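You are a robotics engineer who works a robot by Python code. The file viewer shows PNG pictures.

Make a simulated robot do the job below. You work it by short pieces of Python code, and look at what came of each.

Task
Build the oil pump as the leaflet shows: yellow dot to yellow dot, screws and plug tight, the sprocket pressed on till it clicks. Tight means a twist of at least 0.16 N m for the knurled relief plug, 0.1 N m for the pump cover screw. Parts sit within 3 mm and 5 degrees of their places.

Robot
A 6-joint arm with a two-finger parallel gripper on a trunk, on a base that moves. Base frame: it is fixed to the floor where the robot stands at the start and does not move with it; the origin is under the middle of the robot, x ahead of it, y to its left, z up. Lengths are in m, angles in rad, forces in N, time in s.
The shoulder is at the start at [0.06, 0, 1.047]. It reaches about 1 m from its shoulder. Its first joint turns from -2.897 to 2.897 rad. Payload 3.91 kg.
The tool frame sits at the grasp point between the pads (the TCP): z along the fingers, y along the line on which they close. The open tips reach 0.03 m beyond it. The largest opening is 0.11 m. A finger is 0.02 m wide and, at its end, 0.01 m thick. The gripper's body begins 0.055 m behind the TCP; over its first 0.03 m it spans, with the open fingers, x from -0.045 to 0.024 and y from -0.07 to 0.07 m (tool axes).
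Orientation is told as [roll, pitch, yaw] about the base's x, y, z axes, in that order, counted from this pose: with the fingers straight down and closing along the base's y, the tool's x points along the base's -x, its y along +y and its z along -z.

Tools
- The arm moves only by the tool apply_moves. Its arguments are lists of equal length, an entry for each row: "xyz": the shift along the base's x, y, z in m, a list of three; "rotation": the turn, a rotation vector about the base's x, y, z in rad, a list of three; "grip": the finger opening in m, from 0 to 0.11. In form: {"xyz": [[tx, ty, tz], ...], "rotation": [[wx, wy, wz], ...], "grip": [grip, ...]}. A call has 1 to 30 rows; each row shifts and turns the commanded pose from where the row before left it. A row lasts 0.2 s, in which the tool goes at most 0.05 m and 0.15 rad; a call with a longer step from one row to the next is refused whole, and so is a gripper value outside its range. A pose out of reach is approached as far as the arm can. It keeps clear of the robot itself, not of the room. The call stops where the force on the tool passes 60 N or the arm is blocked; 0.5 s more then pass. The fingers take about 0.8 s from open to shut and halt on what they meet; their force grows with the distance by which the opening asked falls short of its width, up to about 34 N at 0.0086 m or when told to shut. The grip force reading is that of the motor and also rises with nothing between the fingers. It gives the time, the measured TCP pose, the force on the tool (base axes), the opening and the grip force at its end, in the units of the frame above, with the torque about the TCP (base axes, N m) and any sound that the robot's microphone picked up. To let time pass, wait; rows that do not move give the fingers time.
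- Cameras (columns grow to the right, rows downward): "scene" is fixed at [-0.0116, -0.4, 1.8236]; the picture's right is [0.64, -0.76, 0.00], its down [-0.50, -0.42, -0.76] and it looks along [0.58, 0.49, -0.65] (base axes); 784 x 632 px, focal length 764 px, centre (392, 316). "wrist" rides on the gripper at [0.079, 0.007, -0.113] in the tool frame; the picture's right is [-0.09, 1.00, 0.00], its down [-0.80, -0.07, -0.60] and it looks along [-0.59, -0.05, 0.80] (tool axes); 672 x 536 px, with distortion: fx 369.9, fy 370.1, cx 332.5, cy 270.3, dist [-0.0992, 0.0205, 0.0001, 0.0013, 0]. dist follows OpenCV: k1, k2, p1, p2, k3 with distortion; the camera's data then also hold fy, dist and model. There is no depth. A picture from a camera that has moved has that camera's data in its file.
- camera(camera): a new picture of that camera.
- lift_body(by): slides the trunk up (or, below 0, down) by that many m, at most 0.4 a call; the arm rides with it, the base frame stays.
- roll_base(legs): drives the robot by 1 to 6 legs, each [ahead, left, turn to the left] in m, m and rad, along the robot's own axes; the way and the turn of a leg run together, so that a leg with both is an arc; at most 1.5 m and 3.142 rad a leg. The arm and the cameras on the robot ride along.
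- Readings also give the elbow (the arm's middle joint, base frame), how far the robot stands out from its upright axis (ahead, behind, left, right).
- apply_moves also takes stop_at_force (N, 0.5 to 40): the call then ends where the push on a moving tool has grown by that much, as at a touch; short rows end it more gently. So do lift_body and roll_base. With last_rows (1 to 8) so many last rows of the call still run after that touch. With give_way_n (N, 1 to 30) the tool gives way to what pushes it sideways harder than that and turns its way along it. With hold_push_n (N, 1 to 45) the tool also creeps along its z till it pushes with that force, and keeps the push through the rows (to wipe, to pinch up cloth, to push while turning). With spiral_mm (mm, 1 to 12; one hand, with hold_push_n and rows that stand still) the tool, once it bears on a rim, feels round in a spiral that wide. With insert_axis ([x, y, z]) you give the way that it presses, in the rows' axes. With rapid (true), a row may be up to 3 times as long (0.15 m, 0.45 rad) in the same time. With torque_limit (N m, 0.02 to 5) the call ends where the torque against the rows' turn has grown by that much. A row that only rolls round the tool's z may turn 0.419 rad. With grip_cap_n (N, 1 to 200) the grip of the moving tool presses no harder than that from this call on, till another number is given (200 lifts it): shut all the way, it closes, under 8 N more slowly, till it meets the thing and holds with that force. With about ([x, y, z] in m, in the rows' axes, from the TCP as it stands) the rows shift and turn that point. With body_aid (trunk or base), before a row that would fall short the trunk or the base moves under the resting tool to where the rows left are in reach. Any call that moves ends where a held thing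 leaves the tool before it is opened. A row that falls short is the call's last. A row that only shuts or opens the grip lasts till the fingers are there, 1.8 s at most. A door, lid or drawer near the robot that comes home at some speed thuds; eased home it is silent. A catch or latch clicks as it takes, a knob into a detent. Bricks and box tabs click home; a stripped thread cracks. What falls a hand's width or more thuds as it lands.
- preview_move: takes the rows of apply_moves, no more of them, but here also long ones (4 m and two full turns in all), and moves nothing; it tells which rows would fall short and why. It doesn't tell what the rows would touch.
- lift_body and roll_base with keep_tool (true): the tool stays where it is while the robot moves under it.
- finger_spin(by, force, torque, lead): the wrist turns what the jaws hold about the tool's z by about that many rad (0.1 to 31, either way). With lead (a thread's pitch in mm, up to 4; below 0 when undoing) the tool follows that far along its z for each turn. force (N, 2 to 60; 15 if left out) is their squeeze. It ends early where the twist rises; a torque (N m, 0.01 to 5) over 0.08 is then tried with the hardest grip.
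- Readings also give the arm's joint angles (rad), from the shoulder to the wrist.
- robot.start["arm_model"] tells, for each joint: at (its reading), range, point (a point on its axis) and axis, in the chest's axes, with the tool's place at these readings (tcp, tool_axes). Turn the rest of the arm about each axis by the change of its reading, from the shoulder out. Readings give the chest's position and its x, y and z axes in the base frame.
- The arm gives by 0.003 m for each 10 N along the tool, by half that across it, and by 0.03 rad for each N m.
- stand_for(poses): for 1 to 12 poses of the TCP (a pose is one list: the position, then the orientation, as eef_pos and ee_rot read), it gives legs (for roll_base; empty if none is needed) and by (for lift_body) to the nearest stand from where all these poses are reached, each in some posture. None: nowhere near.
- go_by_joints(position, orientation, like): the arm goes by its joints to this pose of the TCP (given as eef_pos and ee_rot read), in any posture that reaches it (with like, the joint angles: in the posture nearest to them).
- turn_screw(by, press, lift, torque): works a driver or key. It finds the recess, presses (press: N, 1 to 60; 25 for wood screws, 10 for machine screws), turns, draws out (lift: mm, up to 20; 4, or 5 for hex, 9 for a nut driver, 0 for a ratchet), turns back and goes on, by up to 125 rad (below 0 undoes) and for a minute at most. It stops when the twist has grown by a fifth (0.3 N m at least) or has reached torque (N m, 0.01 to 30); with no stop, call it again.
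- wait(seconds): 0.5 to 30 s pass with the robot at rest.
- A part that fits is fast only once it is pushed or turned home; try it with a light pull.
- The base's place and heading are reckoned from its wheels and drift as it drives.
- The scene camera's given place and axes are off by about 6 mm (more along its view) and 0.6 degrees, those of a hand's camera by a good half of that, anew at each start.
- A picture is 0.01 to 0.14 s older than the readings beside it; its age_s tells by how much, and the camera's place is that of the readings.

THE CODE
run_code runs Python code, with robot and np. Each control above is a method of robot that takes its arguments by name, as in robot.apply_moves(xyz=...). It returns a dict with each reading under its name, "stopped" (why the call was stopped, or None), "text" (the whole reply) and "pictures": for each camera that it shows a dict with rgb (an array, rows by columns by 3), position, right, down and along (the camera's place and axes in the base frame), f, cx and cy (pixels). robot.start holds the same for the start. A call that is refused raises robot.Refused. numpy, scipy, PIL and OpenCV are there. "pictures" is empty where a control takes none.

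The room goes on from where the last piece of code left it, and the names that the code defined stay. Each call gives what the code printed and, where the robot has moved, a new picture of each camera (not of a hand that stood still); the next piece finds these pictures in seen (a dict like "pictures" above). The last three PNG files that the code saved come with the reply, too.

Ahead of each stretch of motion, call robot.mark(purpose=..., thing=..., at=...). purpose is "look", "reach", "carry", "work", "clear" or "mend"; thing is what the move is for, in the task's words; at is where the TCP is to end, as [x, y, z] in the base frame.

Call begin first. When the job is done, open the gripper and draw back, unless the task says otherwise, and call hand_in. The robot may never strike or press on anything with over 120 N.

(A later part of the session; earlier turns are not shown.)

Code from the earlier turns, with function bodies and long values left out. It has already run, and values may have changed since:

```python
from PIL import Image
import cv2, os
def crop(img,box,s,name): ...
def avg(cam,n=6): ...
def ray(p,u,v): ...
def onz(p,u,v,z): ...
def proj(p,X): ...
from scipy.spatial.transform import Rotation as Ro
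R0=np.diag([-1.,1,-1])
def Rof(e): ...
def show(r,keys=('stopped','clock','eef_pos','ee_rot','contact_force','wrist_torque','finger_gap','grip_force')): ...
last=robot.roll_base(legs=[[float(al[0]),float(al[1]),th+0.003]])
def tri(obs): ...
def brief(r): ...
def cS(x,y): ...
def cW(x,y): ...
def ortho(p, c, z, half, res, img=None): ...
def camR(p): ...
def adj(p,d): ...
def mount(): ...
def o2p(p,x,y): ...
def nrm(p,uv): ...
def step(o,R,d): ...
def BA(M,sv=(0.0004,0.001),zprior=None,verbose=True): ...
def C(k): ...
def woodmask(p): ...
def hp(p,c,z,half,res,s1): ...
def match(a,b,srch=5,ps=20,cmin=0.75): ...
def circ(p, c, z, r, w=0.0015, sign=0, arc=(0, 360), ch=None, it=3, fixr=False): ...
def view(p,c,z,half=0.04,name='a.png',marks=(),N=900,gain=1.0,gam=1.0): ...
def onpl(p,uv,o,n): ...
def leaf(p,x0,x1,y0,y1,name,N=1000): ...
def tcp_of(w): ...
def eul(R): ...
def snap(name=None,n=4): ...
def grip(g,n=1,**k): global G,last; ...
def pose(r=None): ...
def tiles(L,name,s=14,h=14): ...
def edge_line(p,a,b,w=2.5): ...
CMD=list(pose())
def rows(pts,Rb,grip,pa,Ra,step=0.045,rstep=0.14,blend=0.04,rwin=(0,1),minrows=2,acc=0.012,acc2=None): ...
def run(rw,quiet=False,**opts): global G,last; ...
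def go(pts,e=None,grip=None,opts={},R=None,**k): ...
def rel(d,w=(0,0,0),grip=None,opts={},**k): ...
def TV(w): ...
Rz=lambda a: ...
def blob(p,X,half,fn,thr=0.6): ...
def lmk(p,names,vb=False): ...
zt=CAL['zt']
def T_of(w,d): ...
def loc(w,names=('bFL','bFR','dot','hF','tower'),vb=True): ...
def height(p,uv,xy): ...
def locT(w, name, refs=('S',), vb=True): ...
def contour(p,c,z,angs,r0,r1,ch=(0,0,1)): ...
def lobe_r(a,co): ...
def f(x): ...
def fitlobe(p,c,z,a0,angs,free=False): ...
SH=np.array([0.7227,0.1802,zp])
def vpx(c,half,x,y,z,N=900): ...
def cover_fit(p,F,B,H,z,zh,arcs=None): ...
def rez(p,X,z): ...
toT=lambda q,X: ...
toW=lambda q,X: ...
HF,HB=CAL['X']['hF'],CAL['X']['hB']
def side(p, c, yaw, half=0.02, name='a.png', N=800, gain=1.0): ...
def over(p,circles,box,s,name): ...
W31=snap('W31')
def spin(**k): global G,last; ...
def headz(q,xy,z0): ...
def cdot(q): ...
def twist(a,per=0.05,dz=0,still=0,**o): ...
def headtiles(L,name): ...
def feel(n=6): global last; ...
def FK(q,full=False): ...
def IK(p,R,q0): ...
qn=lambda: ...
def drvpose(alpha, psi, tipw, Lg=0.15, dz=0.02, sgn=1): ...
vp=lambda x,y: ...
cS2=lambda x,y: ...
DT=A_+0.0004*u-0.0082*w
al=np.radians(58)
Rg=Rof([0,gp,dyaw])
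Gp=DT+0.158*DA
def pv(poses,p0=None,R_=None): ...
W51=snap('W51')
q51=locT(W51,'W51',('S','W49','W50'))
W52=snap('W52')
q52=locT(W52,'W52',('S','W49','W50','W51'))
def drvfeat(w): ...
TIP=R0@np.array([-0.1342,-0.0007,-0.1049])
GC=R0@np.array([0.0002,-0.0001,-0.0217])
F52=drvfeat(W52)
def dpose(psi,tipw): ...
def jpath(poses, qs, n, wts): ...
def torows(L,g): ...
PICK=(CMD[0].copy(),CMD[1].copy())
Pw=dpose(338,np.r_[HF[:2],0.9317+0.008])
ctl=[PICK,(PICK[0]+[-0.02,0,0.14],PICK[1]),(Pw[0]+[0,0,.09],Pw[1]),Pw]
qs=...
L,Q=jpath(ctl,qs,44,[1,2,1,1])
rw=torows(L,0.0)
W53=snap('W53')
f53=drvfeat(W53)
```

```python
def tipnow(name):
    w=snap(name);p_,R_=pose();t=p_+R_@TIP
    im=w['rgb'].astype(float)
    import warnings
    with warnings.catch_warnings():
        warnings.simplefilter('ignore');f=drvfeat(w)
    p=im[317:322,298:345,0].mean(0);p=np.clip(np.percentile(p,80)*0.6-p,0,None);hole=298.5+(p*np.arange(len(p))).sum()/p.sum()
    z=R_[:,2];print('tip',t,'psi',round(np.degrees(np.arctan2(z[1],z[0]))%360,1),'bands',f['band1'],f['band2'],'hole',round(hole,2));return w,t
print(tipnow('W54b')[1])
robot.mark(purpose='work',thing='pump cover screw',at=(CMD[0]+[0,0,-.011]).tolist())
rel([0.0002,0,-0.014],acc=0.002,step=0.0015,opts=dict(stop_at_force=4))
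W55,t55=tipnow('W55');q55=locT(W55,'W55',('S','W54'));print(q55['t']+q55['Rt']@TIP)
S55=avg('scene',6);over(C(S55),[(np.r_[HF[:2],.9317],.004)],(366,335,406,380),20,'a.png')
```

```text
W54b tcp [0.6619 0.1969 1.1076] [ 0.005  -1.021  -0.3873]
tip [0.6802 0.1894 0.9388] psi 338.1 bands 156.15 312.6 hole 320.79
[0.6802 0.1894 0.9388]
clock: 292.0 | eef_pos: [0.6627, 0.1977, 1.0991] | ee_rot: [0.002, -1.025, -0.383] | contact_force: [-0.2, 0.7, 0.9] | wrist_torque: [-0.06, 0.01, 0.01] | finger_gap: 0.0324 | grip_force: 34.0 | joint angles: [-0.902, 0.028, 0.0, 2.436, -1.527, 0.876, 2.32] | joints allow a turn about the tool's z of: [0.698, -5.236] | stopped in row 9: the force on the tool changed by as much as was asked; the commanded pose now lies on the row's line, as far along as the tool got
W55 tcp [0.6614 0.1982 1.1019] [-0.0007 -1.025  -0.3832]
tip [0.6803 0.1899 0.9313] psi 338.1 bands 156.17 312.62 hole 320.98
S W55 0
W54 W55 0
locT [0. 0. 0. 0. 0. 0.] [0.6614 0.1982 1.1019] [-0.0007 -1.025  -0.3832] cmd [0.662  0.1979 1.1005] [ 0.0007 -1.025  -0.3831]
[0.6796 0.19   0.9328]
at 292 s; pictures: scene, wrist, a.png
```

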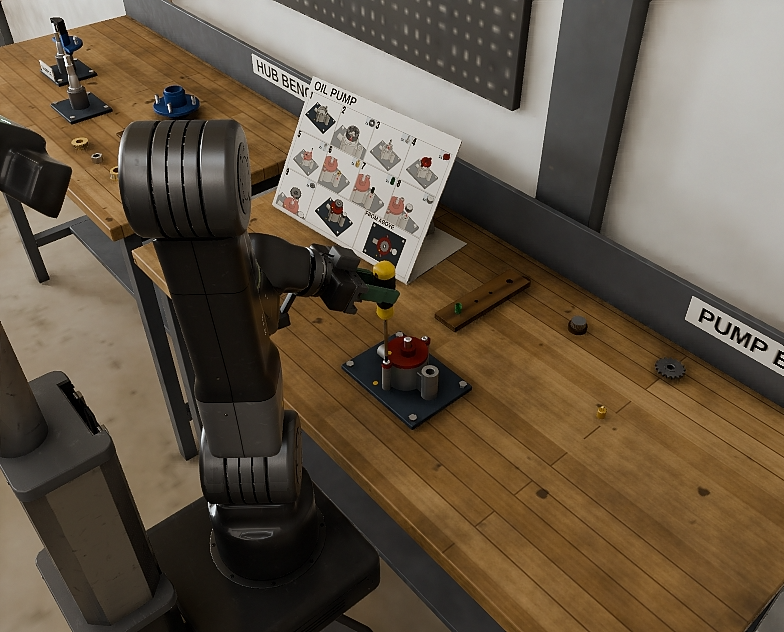

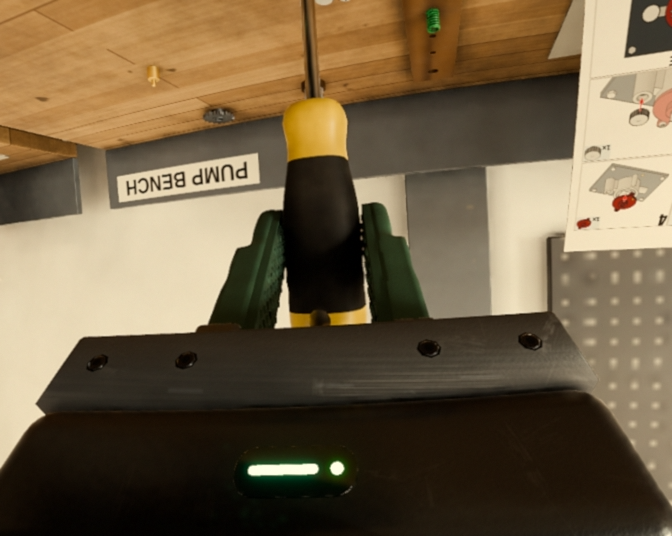

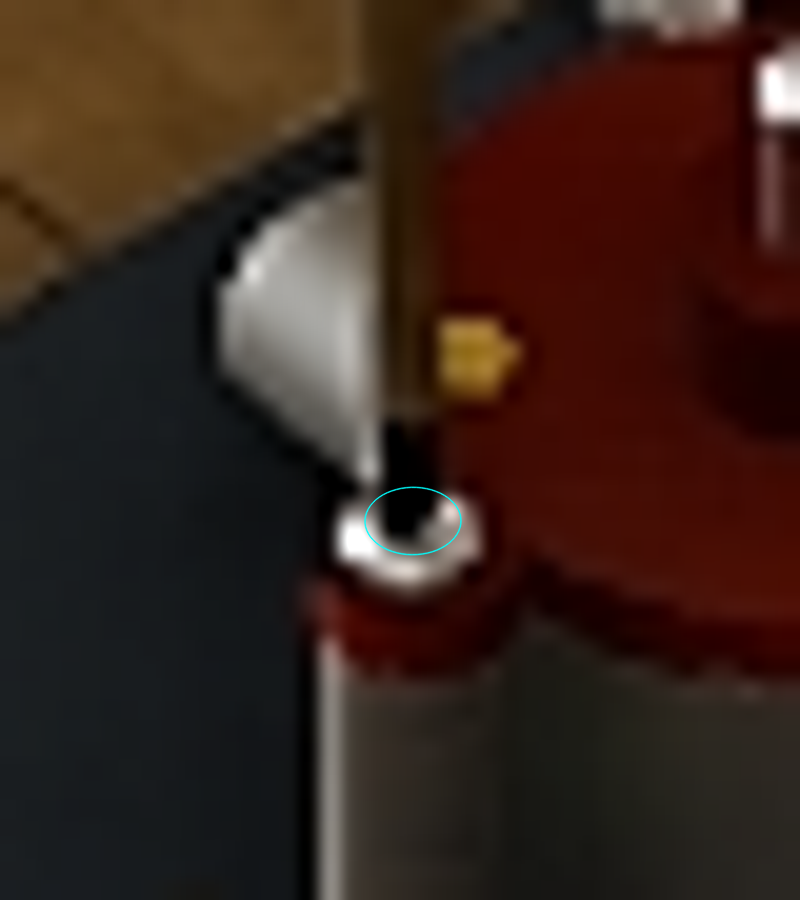

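```python
run(dict(xyz=[[0,0,-0.0015],[0,0,0]],rotation=[[0,0,0]]*2,grip=[0.0]*2))
def swing(deg,push=8,lim=0.16,per=0.05):
    p_,R_=pose();n=int(np.ceil(abs(np.radians(deg))/per))
    return run(dict(xyz=[[0,0,0]]*n,rotation=[[0,0,-np.radians(deg)/n]]*n,grip=[0.0]*n),about=(R_@TIP).tolist(),hold_push_n=push,insert_axis=[0,0,-1],torque_limit=lim)
def axisT(F,T):
    p_,R_=pose();return np.array(T)-np.cross(R_@TIP,F)
swing(45)
W56,t56=tipnow('W56');print(axisT(last['contact_force'],last['wrist_torque']))
S56=avg('scene',6);over(C(S56),[(np.r_[HF[:2],.9317],.004)],(366,335,406,380),20,'a.png')
```

```text
clock: 292.5 | eef_pos: [0.6623, 0.1979, 1.099] | ee_rot: [0.002, -1.027, -0.383] | contact_force: [0.2, -0.6, 3.5] | wrist_torque: [-0.04, -0.06, -0.01] | finger_gap: 0.0324 | grip_force: 33.8 | joint angles: [-0.904, 0.03, 0.0, 2.438, -1.531, 0.88, 2.327] | joints allow a turn about the tool's z of: [0.698, -5.236]
clock: 294.9 | eef_pos: [0.6672, 0.2042, 1.0992] | ee_rot: [0.001, -1.017, -0.783] | contact_force: [-0.3, 0.1, 1.3] | wrist_torque: [-0.01, 0.09, -0.03] | finger_gap: 0.0324 | grip_force: 34.0 | joint angles: [-1.059, 0.197, 0.0, 2.25, -1.126, 1.215, 2.395] | joints allow a turn about the tool's z of: [0.524, -5.411] | stopped in row 10: the torque grew by the amount asked; the commanded pose is now the measured one
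W56 tcp [0.6677 0.2036 1.0997] [ 0.0032 -1.0145 -0.7849]
tip [0.6802 0.1906 0.9301] psi 315.2 bands 156.2 312.54 hole 320.39
[-0.0096  0.0557 -0.0273]
at 295 s; pictures: scene, wrist, a.png
```

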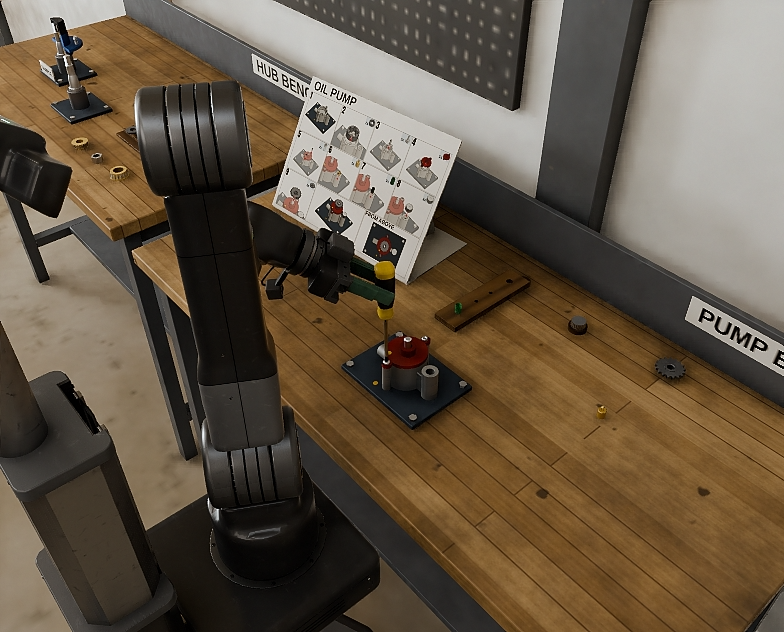

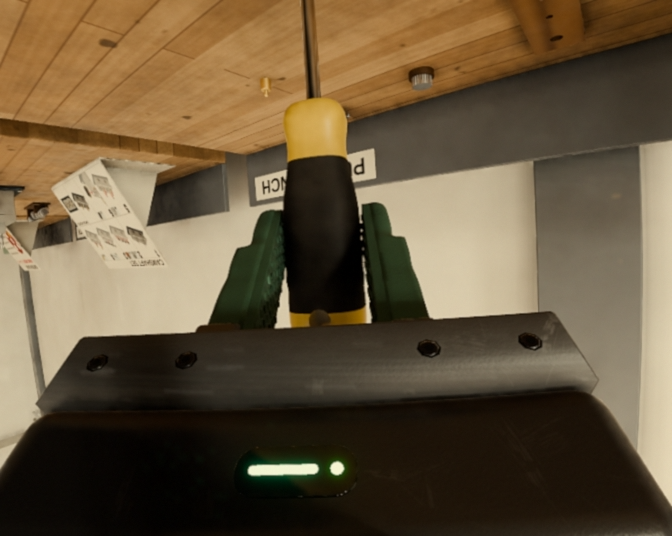

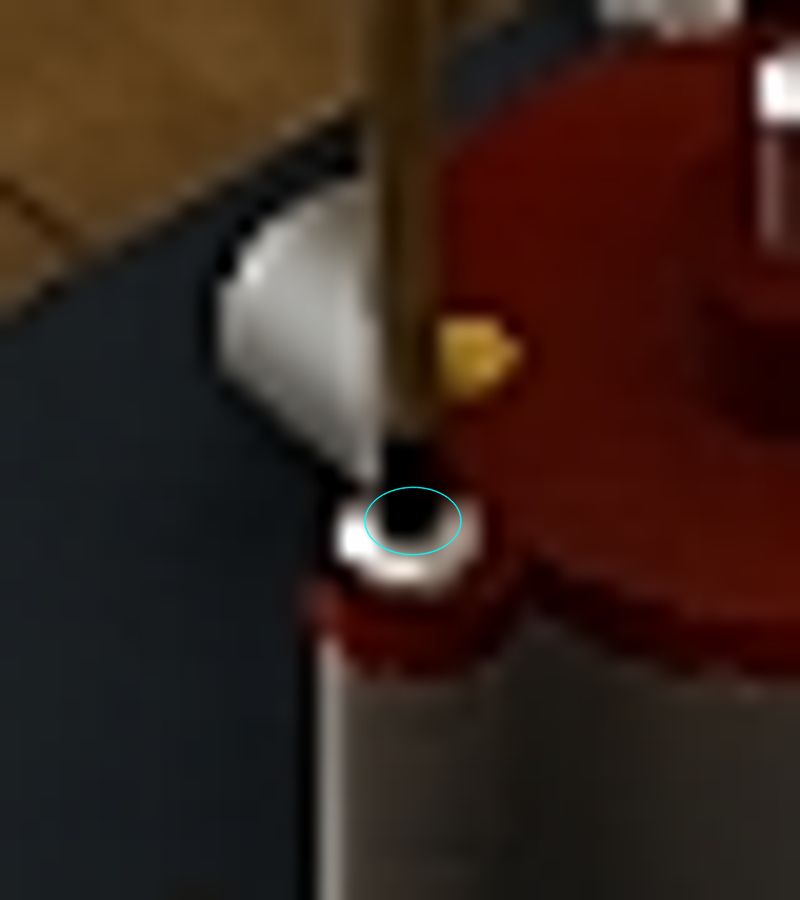

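```python
swing(1.8,per=0.011,lim=0.23)
print(axisT(last['contact_force'],last['wrist_torque']))
F_,T_=feel(4);print(axisT(F_,T_))
W57,t57=tipnow('W57')
```

```text
clock: 295.9 | eef_pos: [0.6678, 0.2056, 1.0991] | ee_rot: [-0.011, -1.021, -0.801] | contact_force: [-0.6, 0.4, 7.1] | wrist_torque: [-0.08, 0.08, 0.07] | finger_gap: 0.0324 | grip_force: 34.3 | joint angles: [-1.065, 0.216, 0.0, 2.231, -1.103, 1.239, 2.4] | joints allow a turn about the tool's z of: [0.524, -5.411]
[-0.0399  0.0649  0.0742]
Tz [0.09 0.06 0.05 0.07] T [-0.0625  0.0725  0.0675] F [-1.115   0.2875  7.485 ]
[ 0.0026 -0.025   0.0809]
W57 tcp [0.6683 0.2043 1.1   ] [-0.0106 -1.022  -0.8009]
tip [0.6803 0.1897 0.9304] psi 313.4 bands 156.2 312.54 hole 321.07
at 298 s; pictures: scene, wrist
```

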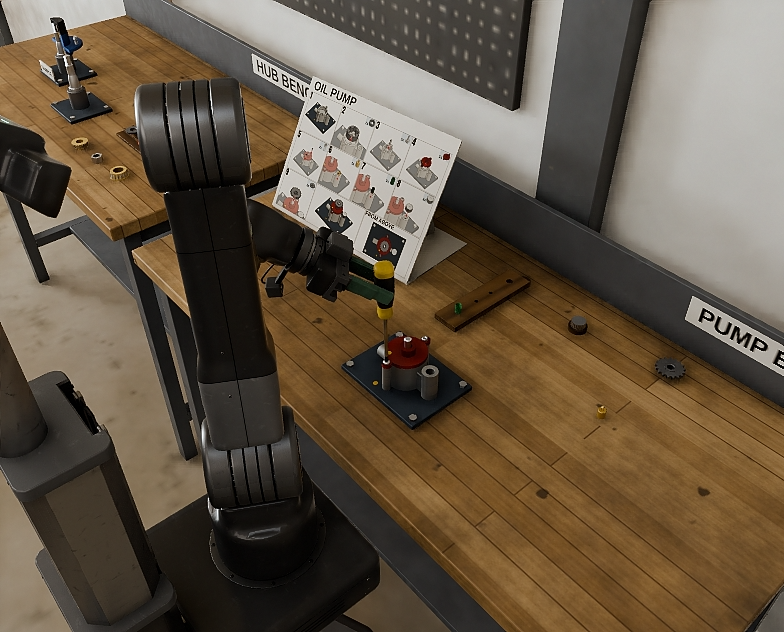

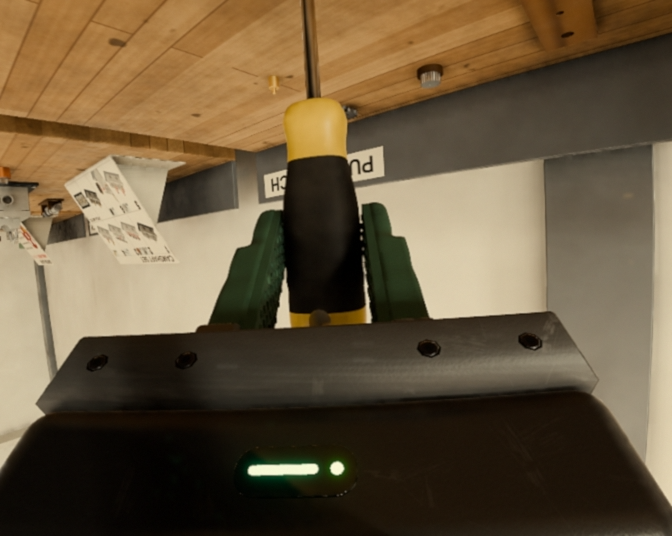

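```python
swing(2.5,per=0.015,lim=0.15)
print(axisT(last['contact_force'],last['wrist_torque']))
F_,T_=feel(4);print(axisT(F_,T_))
W58,t58=tipnow('W58')
```

```text
clock: 298.8 | eef_pos: [0.6662, 0.2066, 1.0984] | ee_rot: [0.0, -1.028, -0.816] | contact_force: [-0.8, -0.1, 1.2] | wrist_torque: [0.04, 0.1, 0.06] | finger_gap: 0.0324 | grip_force: 34.1 | joint angles: [-1.072, 0.216, 0.0, 2.232, -1.101, 1.248, 2.414] | joints allow a turn about the tool's z of: [0.524, -5.411] | stopped in row 2: the torque grew by the amount asked; the commanded pose is now the measured one
[ 0.0753 -0.0192  0.0736]
Tz [0.09 0.01 0.02 0.05] T [0.0225 0.0775 0.0425] F [-0.5825  0.1325  0.58  ]
[ 0.0089 -0.0131  0.0496]
W58 tcp [0.6658 0.2041 1.0998] [ 0.0016 -1.0266 -0.8189]
tip [0.6795 0.1901 0.93  ] psi 313.2 bands 156.2 312.6 hole 321.16
at 301 s; pictures: scene, wrist
```

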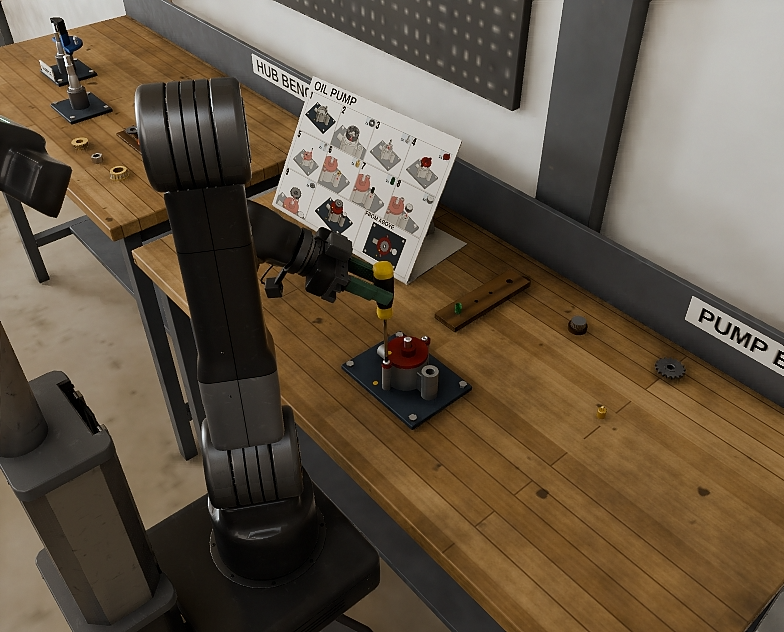

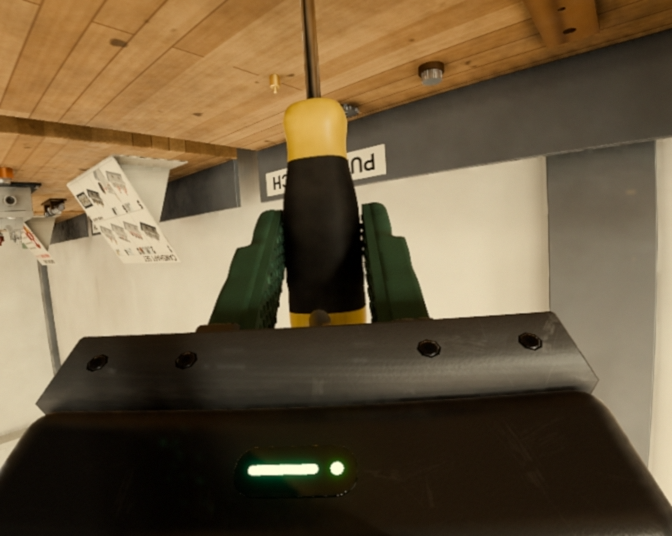

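```python
def gotip(pts,psi,**k):
    Rb=dpose(psi,np.zeros(3))[1];t0=CMD[0]+CMD[1]@TIP
    r=rows(pts,Rb,0.0,t0,CMD[1],**k);L=[(CMD[0].copy(),CMD[1].copy())];t=t0;R=CMD[1]
    for d,w in zip(r['xyz'],r['rotation']):
        t=t+d;R=Ro.from_rotvec(w).as_matrix()@R;L.append((t-R@TIP,R))
    return run(torows(L,0.0))
t0=CMD[0]+CMD[1]@TIP;d=np.r_[(HB-HF)[:2],0]
robot.mark(purpose='carry',thing='screwdriver',at=dpose(340,t0+d+[0,0,.011])[0].tolist())
gotip([t0+[0,0,0.048],t0+d+[0,0,0.048],t0+d+[0,0,0.011]],340,blend=0.03,acc=0.006,acc2=0.004,rwin=(0.1,0.95))
W59,t59=tipnow('W59')
S59=avg('scene',6);over(C(S59),[(t59,.0008),(t59+[0,0,.015],.003),(t59+[0,0,.05],.003),(np.r_[HB[:2],.9317],.004)],(405,302,445,357),20,'a.png')
```

```text
clock: 303.7 | eef_pos: [0.7482, 0.1846, 1.1104] | ee_rot: [0.003, -1.022, -0.351] | contact_force: [0.5, 0.1, -1.1] | wrist_torque: [0.01, -0.01, -0.01] | finger_gap: 0.0324 | grip_force: 33.4 | joint angles: [-0.56, 0.143, 0.0, 2.281, -1.794, 0.632, 2.293] | joints allow a turn about the tool's z of: [0.698, -5.236]
W59 tcp [0.7492 0.184  1.1111] [ 0.0049 -1.0212 -0.3559]
tip [0.7668 0.1773 0.9415] psi 340.0 bands 156.27 312.61 hole 320.98
at 304 s; pictures: scene, wrist, a.png
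```

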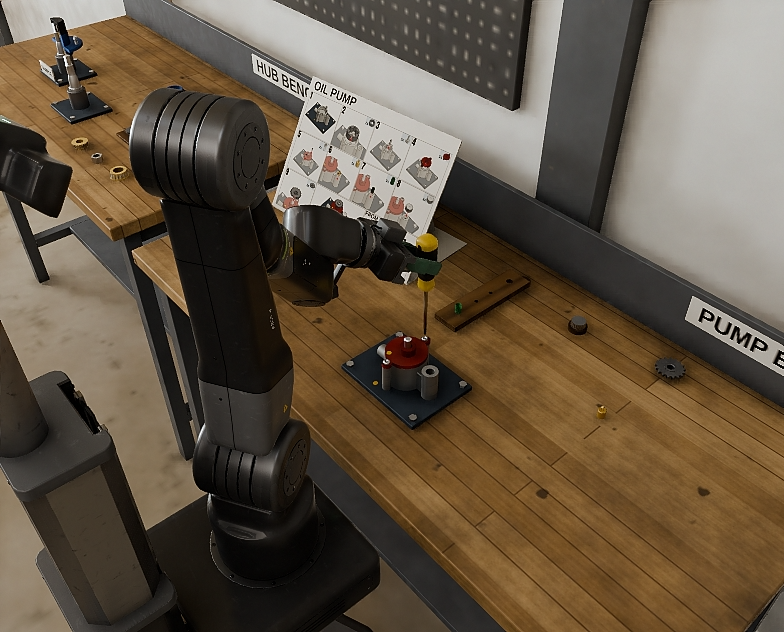

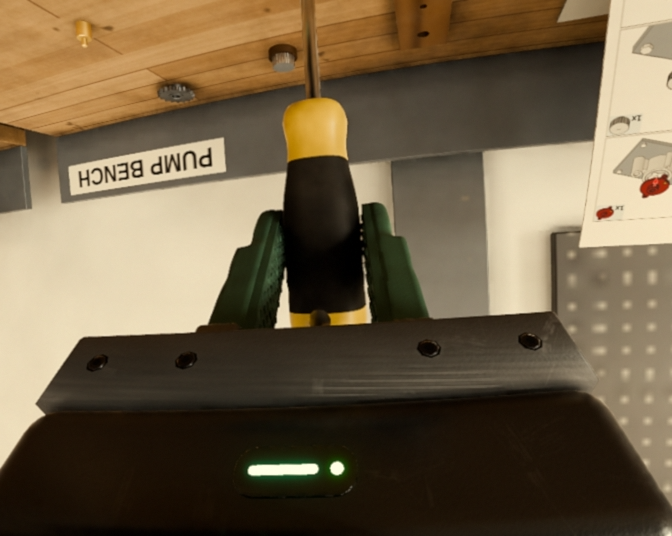

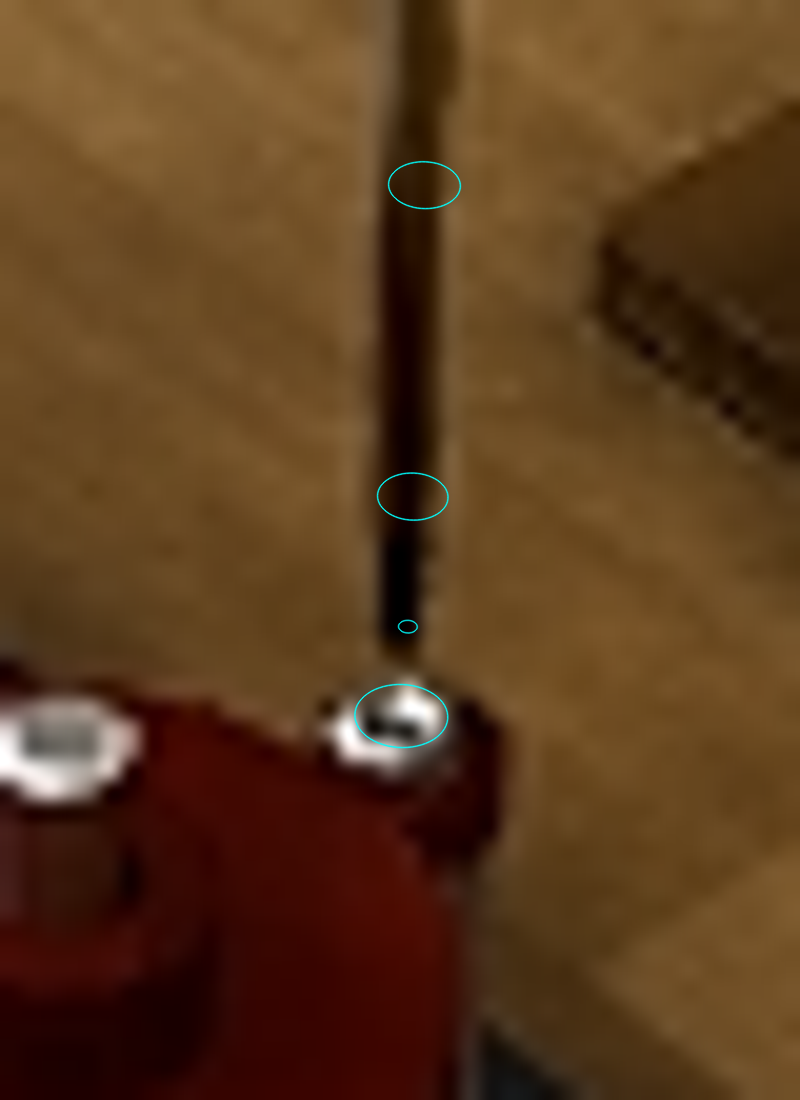

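```python
robot.mark(purpose='work',thing='pump cover screw',at=(CMD[0]+[0,0,-.011]).tolist())
rel([-0.0005,-0.0002,-0.016],acc=0.002,step=0.0018,opts=dict(stop_at_force=4))
W60,t60=tipnow('W60')
S60=avg('scene',4);over(C(S60),[(np.r_[HB[:2],.9317],.004)],(405,312,445,357),20,'a.png')
if last['stopped'] and t60[2]<0.9325:
    swing(70,lim=0.18)
    W61,t61=tipnow('W61')
    S61=avg('scene',4);over(C(S61),[(np.r_[HB[:2],.9317],.004)],(405,312,445,357),20,'b.png')
```

```text
clock: 305.8 | eef_pos: [0.7468, 0.1846, 1.1] | ee_rot: [-0.002, -1.024, -0.353] | contact_force: [-0.4, 0.4, -0.9] | wrist_torque: [-0.02, 0.0, 0.02] | finger_gap: 0.0324 | grip_force: 33.9 | joint angles: [-0.546, 0.168, 0.0, 2.295, -1.857, 0.637, 2.358] | joints allow a turn about the tool's z of: [0.524, -5.236] | stopped in row 8: the force on the tool changed by as much as was asked; the commanded pose now lies on the row's line, as far along as the tool got
W60 tcp [0.7486 0.1832 1.1002] [-0.0009 -1.0236 -0.3514]
tip [0.766  0.1763 0.9309] psi 339.7 bands 156.29 312.62 hole 321.22
clock: 308.1 | eef_pos: [0.7517, 0.1901, 1.0989] | ee_rot: [0.003, -1.017, -0.703] | contact_force: [-0.1, -0.1, 2.5] | wrist_torque: [-0.09, 0.03, 0.02] | finger_gap: 0.0324 | grip_force: 33.9 | joint angles: [-0.775, 0.286, 0.0, 2.154, -1.367, 0.995, 2.306] | joints allow a turn about the tool's z of: [0.698, -5.236] | stopped in row 8: the torque grew by the amount asked; the commanded pose is now the measured one
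W61 tcp [0.7513 0.1883 1.1003] [ 0.0041 -1.0174 -0.705 ]
tip [0.7655 0.1768 0.9303] psi 319.9 bands 156.32 312.61 hole 319.47
at 308 s; pictures: scene, wrist, a.png, b.png
```

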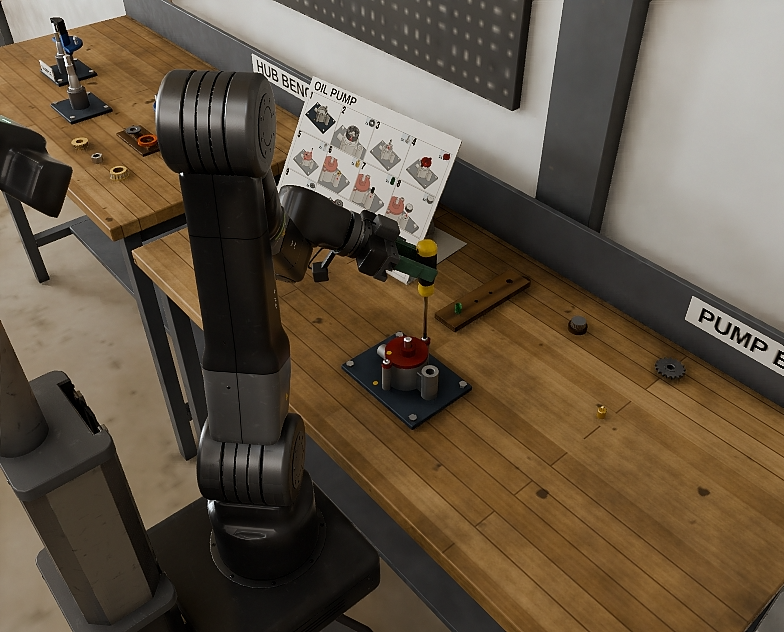

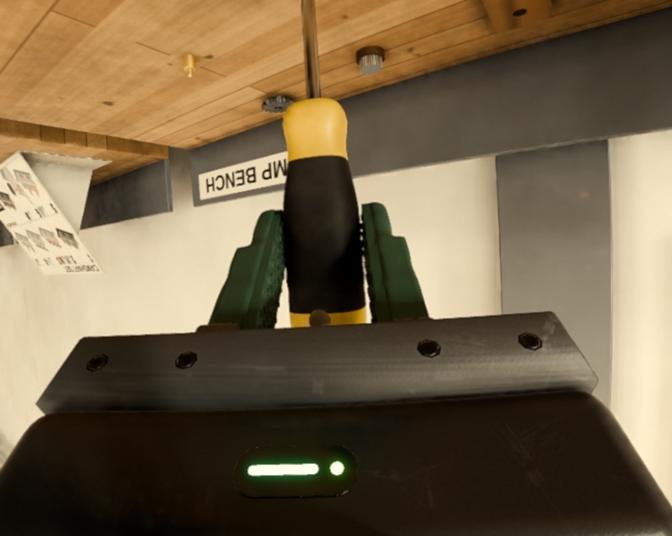

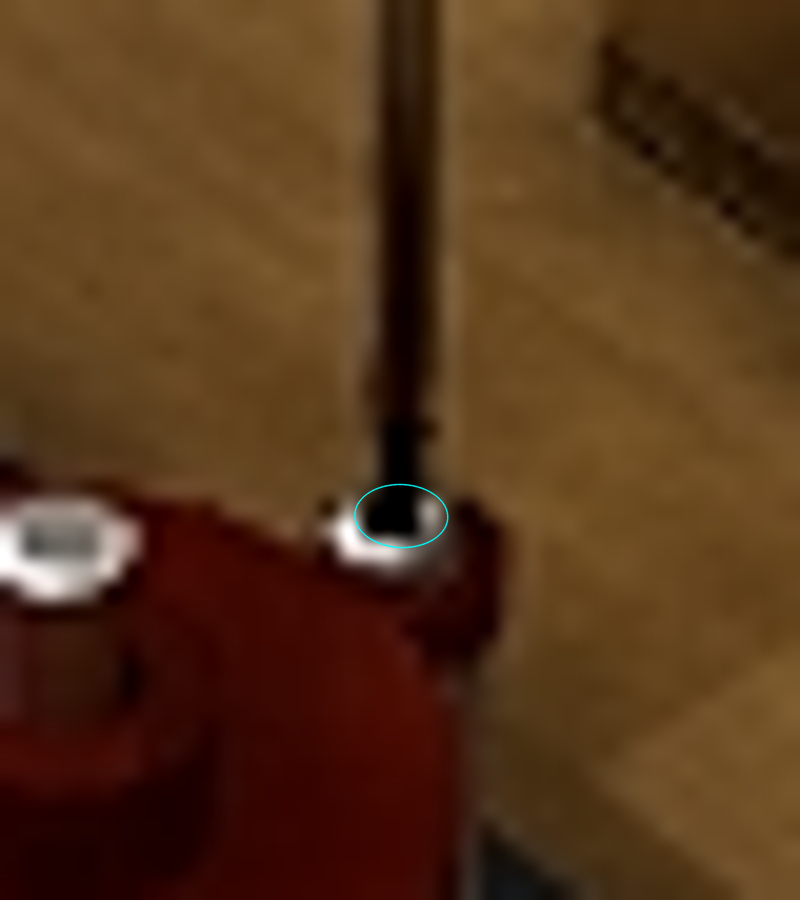

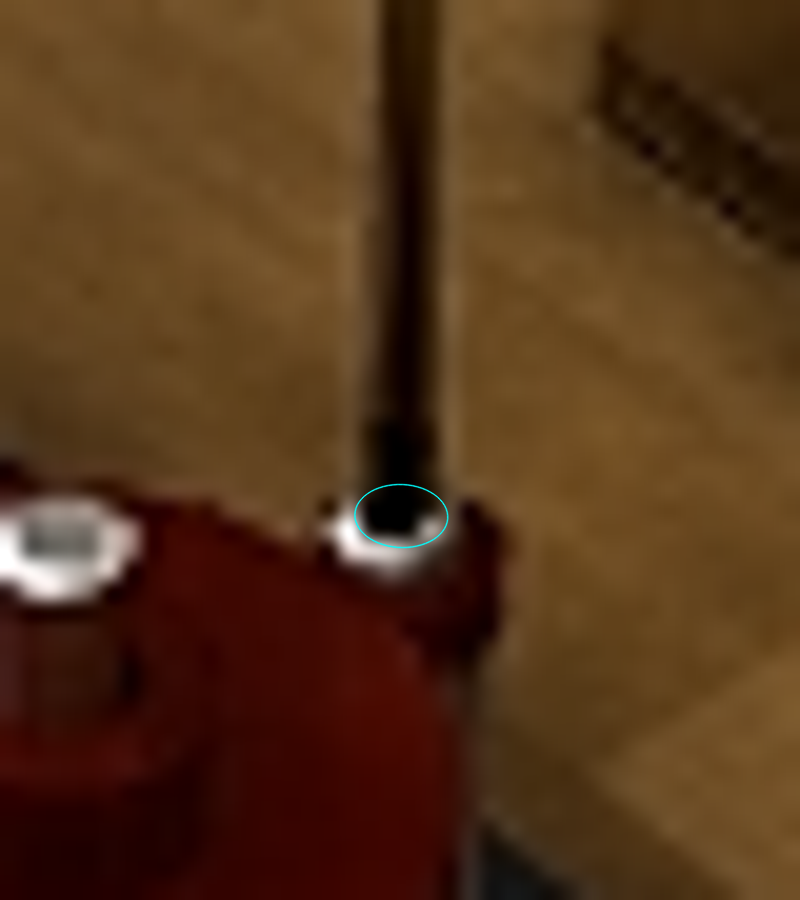

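```python
swing(6,per=0.012,lim=0.17)
print(axisT(last['contact_force'],last['wrist_torque']))
W62,t62=tipnow('W62')
```

```text
clock: 310.6 | eef_pos: [0.7512, 0.189, 1.0989] | ee_rot: [0.004, -1.018, -0.752] | contact_force: [-0.1, -0.8, 0.7] | wrist_torque: [-0.11, 0.07, 0.03] | finger_gap: 0.0324 | grip_force: 33.6 | joint angles: [-0.791, 0.304, 0.0, 2.129, -1.319, 1.037, 2.309] | joints allow a turn about the tool's z of: [0.698, -5.236] | stopped in row 6: the torque grew by the amount asked; the commanded pose is now the measured one
[0.0345 0.0626 0.0422]
W62 tcp [0.753  0.1887 1.0986] [ 0.0054 -1.0179 -0.7543]
tip [0.7657 0.1758 0.9295] psi 317.2 bands 156.35 312.61 hole 320.21
at 311 s; pictures: scene, wrist
```

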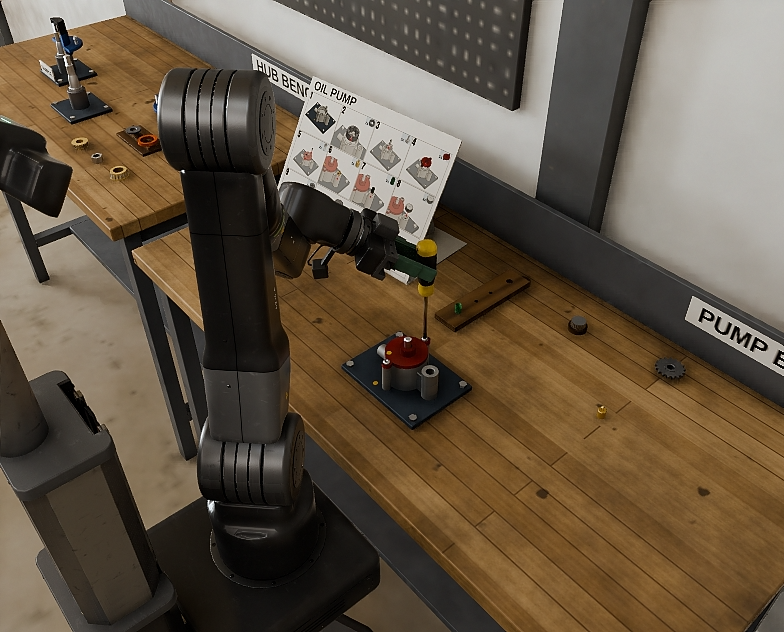

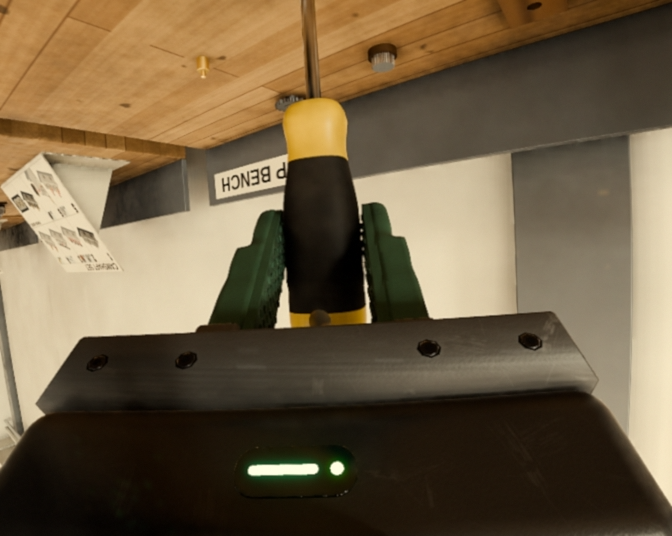

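```python
PUT=(q52['t']+[0,0,0.005],Rg)
ctl=[(CMD[0].copy(),CMD[1].copy()),(CMD[0]+[0,0,.075],CMD[1].copy()),(PUT[0]+[-0.02,0,0.14],Rg),PUT]
qp=np.array([-0.8107,1.1327,0.8299,0.3023,1.5852,0.6086])
qs=[IK(*ctl[0],qn())[0],IK(*ctl[1],qn())[0],IK(*ctl[2],qp)[0],IK(*ctl[3],qp)[0]]
L,Q=jpath(ctl,qs,42,[1,2,2,1]);rw=torows(L,0.0)
print(np.linalg.norm(rw['xyz'],axis=1).max(),np.linalg.norm(rw['rotation'],axis=1).max())
tips=np.array([p+R@TIP for p,R in L]);print(tips[:6],tips[6::3])
clear=min(np.linalg.norm(t[:2]-SH[:2]) if t[2]<0.975 else 1 for t in tips);print(clear)
if clear>0.02 and np.linalg.norm(rw['rotation'],axis=1).max()<0.15:
    robot.mark(purpose='carry',thing='screwdriver',at=q52['t'].tolist())
    run({k:v[:12] for k,v in rw.items()})
    if not last['stopped']: run({k:v[12:] for k,v in rw.items()})
    if not last['stopped']:
        rel([0,0,-0.008],acc=0.002,step=0.0015,opts=dict(stop_at_force=3))
    W63=snap('W63');q63=locT(W63,'W63',('S','W51'))
```

```text
0.03372823580360888 0.1547647907890701
[[0.7657 0.1759 0.9295]
 [0.7659 0.1758 0.9309]
 [0.7661 0.1758 0.9324]
 [0.7664 0.1758 0.9342]
 [0.7667 0.1758 0.9365]
 [0.7671 0.1758 0.9393]] [[0.7675 0.1758 0.9427]
 [0.7686 0.1759 0.9559]
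 [0.7684 0.177  0.9706]
 [0.7625 0.1859 0.9784]
 [0.7401 0.224  0.972 ]
 [0.7    0.3105 0.9628]
 [0.6669 0.4073 0.9673]
 [0.655  0.4655 0.9667]
 [0.6551 0.4888 0.9475]
 [0.6581 0.4951 0.9192]
 [0.6605 0.4954 0.8946]
 [0.6618 0.4945 0.879 ]
 [0.6624 0.4939 0.8702]]
0.043174630147516956
at 311 s; pictures: none, as the robot has not moved
```

```python
L,Q=jpath(ctl,qs,45,[1,2,2,1])
# keep the first millimetres straight up
for i,(p,R) in enumerate(L[:10]):
    t=p+R@TIP;k=np.clip(1-(t[2]-tips[0][2]-0.005)/0.015,0,1);L[i]=(p-k*np.r_[(t-tips[0])[:2],0],R)
rw=torows(L,0.0)
robot.mark(purpose='carry',thing='screwdriver',at=q52['t'].tolist())
run({k:v[:15] for k,v in rw.items()})
if not last['stopped']: run({k:v[15:] for k,v in rw.items()})
if not last['stopped']:
    rel([0,0,-0.008],acc=0.002,step=0.0015,opts=dict(stop_at_force=3))
W63=snap('W63');q63=locT(W63,'W63',('S','W51'))
Sc=C('S')
pb=onz(Sc,550+358/7,300+812/7,zt);print('piston',pb,height(Sc,(550+368/7,300+748/7),pb))
crop(W59['rgb'][::-1,::-1].copy(),(672-105,536-55,672-60,536-10),16,'a.png')
crop(W31['rgb'],(15,335,65,380),16,'b.png')
```

```text
clock: 314.0 | eef_pos: [0.7644, 0.1968, 1.147] | ee_rot: [-0.09, -0.964, -0.72] | contact_force: [-0.8, -0.6, -0.3] | wrist_torque: [0.0, 0.03, -0.01] | finger_gap: 0.0324 | grip_force: 33.5 | joint angles: [-0.81, 0.26, 0.0, 1.962, -1.115, 1.15, 2.03] | joints allow a turn about the tool's z of: [0.873, -4.887]
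clock: 321.0 | eef_pos: [0.8289, 0.4898, 0.8978] | ee_rot: [-0.007, 0.505, -0.034] | contact_force: [0.2, 0.3, 0.1] | wrist_torque: [-0.01, -0.07, 0.0] | finger_gap: 0.0324 | grip_force: 34.0 | joint angles: [-0.81, 1.124, 0.0, 0.829, 0.302, 1.595, 0.62] | joints allow a turn about the tool's z of: [2.269, -3.491]
clock: 323.0 | eef_pos: [0.831, 0.4894, 0.8924] | ee_rot: [-0.007, 0.505, -0.034] | contact_force: [0.4, 0.0, -1.5] | wrist_torque: [-0.01, -0.05, -0.01] | finger_gap: 0.0324 | grip_force: 33.6 | joint angles: [-0.81, 1.131, 0.0, 0.829, 0.302, 1.588, 0.618] | joints allow a turn about the tool's z of: [2.269, -3.491] | stopped in row 7: the force on the tool changed by as much as was asked; the commanded pose now lies on the row's line, as far along as the tool got
W63 tcp [0.8303 0.49   0.8924] [-0.0077  0.5044 -0.0361]
S W63 40
W51 W63 44
locT [ 0.0002  0.0002 -0.0005 -0.0002  0.0006 -0.0006] [0.8306 0.4903 0.8929] [-0.0071  0.5042 -0.0351] cmd [0.8307 0.4897 0.8924] [-0.0074  0.5047 -0.035 ]
piston [ 0.8692 -0.1199  0.8586] [ 0.8687 -0.1184  0.8806]
at 323 s; pictures: scene, wrist, a.png, b.png
```

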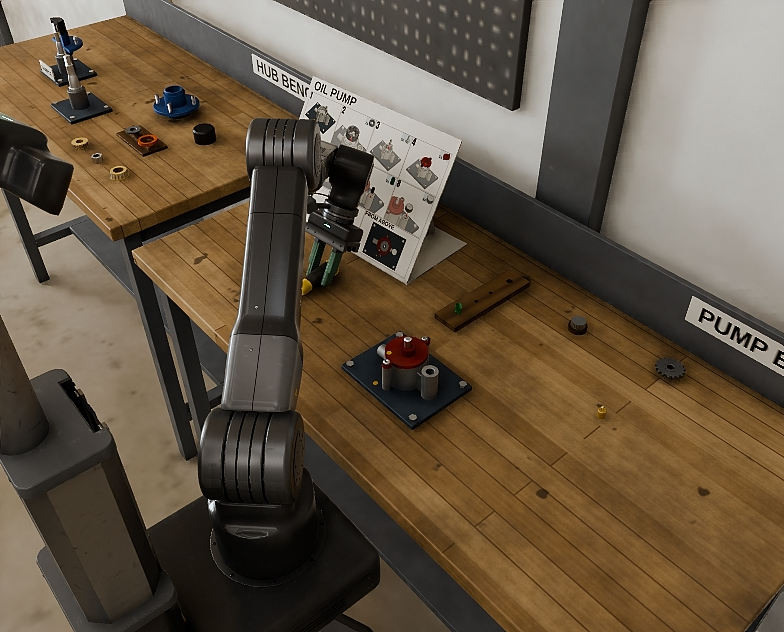

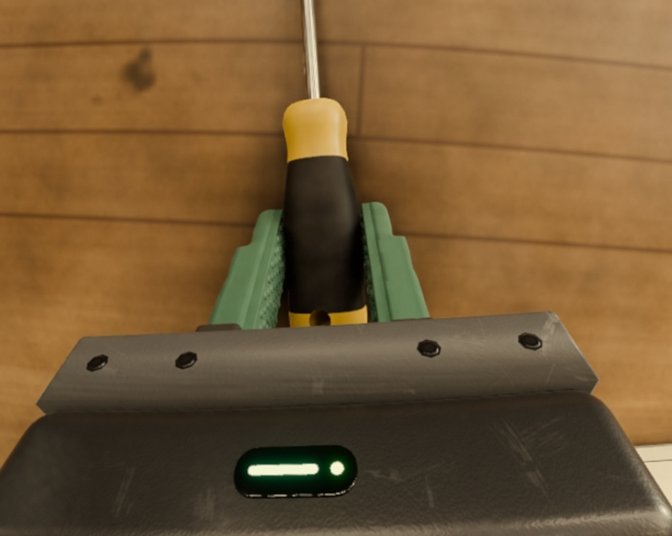

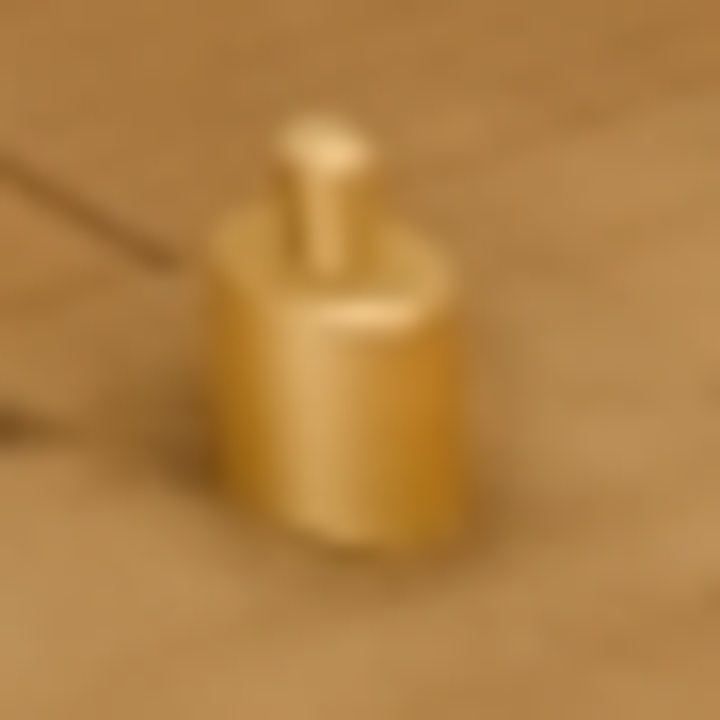

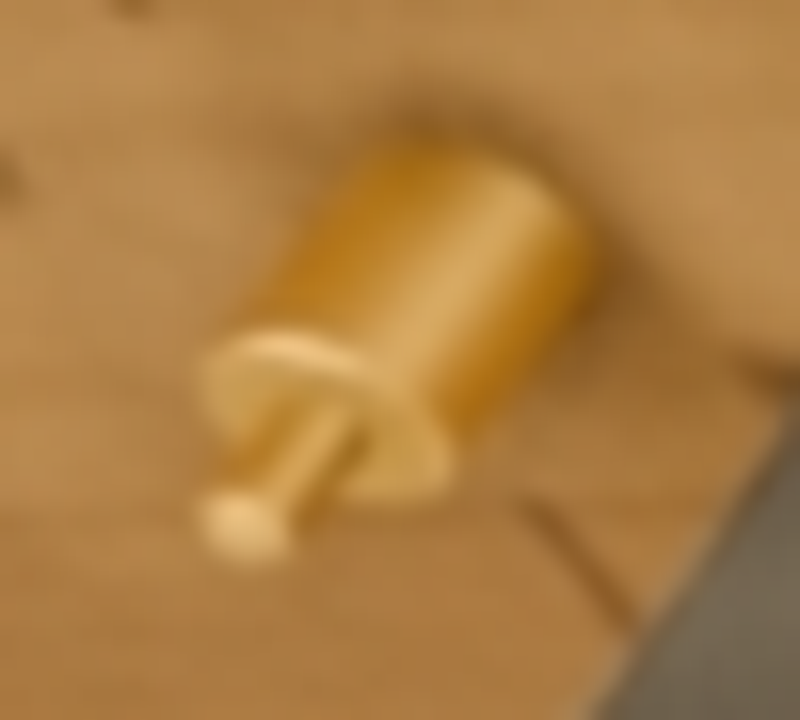

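```python
robot.mark(purpose='clear',thing='screwdriver',at=(CMD[0]+[0,0,.06]).tolist())
grip(0.048,1)
CMD[:]=q63['t'].copy(),q63['Rt'].copy()
tg=np.array([0.869,-0.119,0.925])
robot.mark(purpose='reach',thing='relief piston',at=tg.tolist())
go([CMD[0]+[0,0,0.075],tg+[0,0.01,0.045],tg],e=[0,0,-0.16],grip=lambda f:0.048 if f<0.15 else 0.02,blend=[0.04,0.04],acc2=0.007,rwin=(0.04,0.9))
W64=snap('W64');q64=locT(W64,'W64',('S','W3','W6'));crop(W64['rgb'],(290,170,360,250),12,'a.png')
```

```text
clock: 323.8 | eef_pos: [0.8295, 0.4905, 0.8919] | ee_rot: [-0.007, 0.507, -0.025] | contact_force: [0.4, 0.5, 0.0] | mean force: [-0.04, 0.22, -0.02] | wrist_torque: [-0.01, 0.0, -0.03] | finger_gap: 0.0476 | grip_force: 0.0 | joint angles: [-0.813, 1.134, 0.0, 0.824, 0.3, 1.592, 0.613] | joints allow a turn about the tool's z of: [2.269, -3.491]
clock: 329.1 | eef_pos: [0.8677, -0.1186, 0.9251] | ee_rot: [0.003, 0.006, -0.149] | contact_force: [0.1, -1.0, -0.2] | wrist_torque: [0.0, 0.02, 0.0] | finger_gap: 0.0195 | grip_force: 0.0 | joint angles: [0.169, 0.859, 0.0, 1.276, 0.0, 1.012, -0.187] | joints allow a turn about the tool's z of: [3.142, -2.793]
W64 tcp [ 0.8685 -0.1178  0.9258] [ 0.0021  0.0038 -0.1515]
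S W64 66
W3 W64 11
W6 W64 15
locT [-0.0011 -0.0006  0.0007  0.0008  0.0005 -0.0011] [ 0.8681 -0.1188  0.9247] [ 0.0019  0.0046 -0.1503] cmd [ 0.869 -0.119  0.925] [ 0.    0.   -0.16]
at 329 s; pictures: scene, wrist, a.png
```

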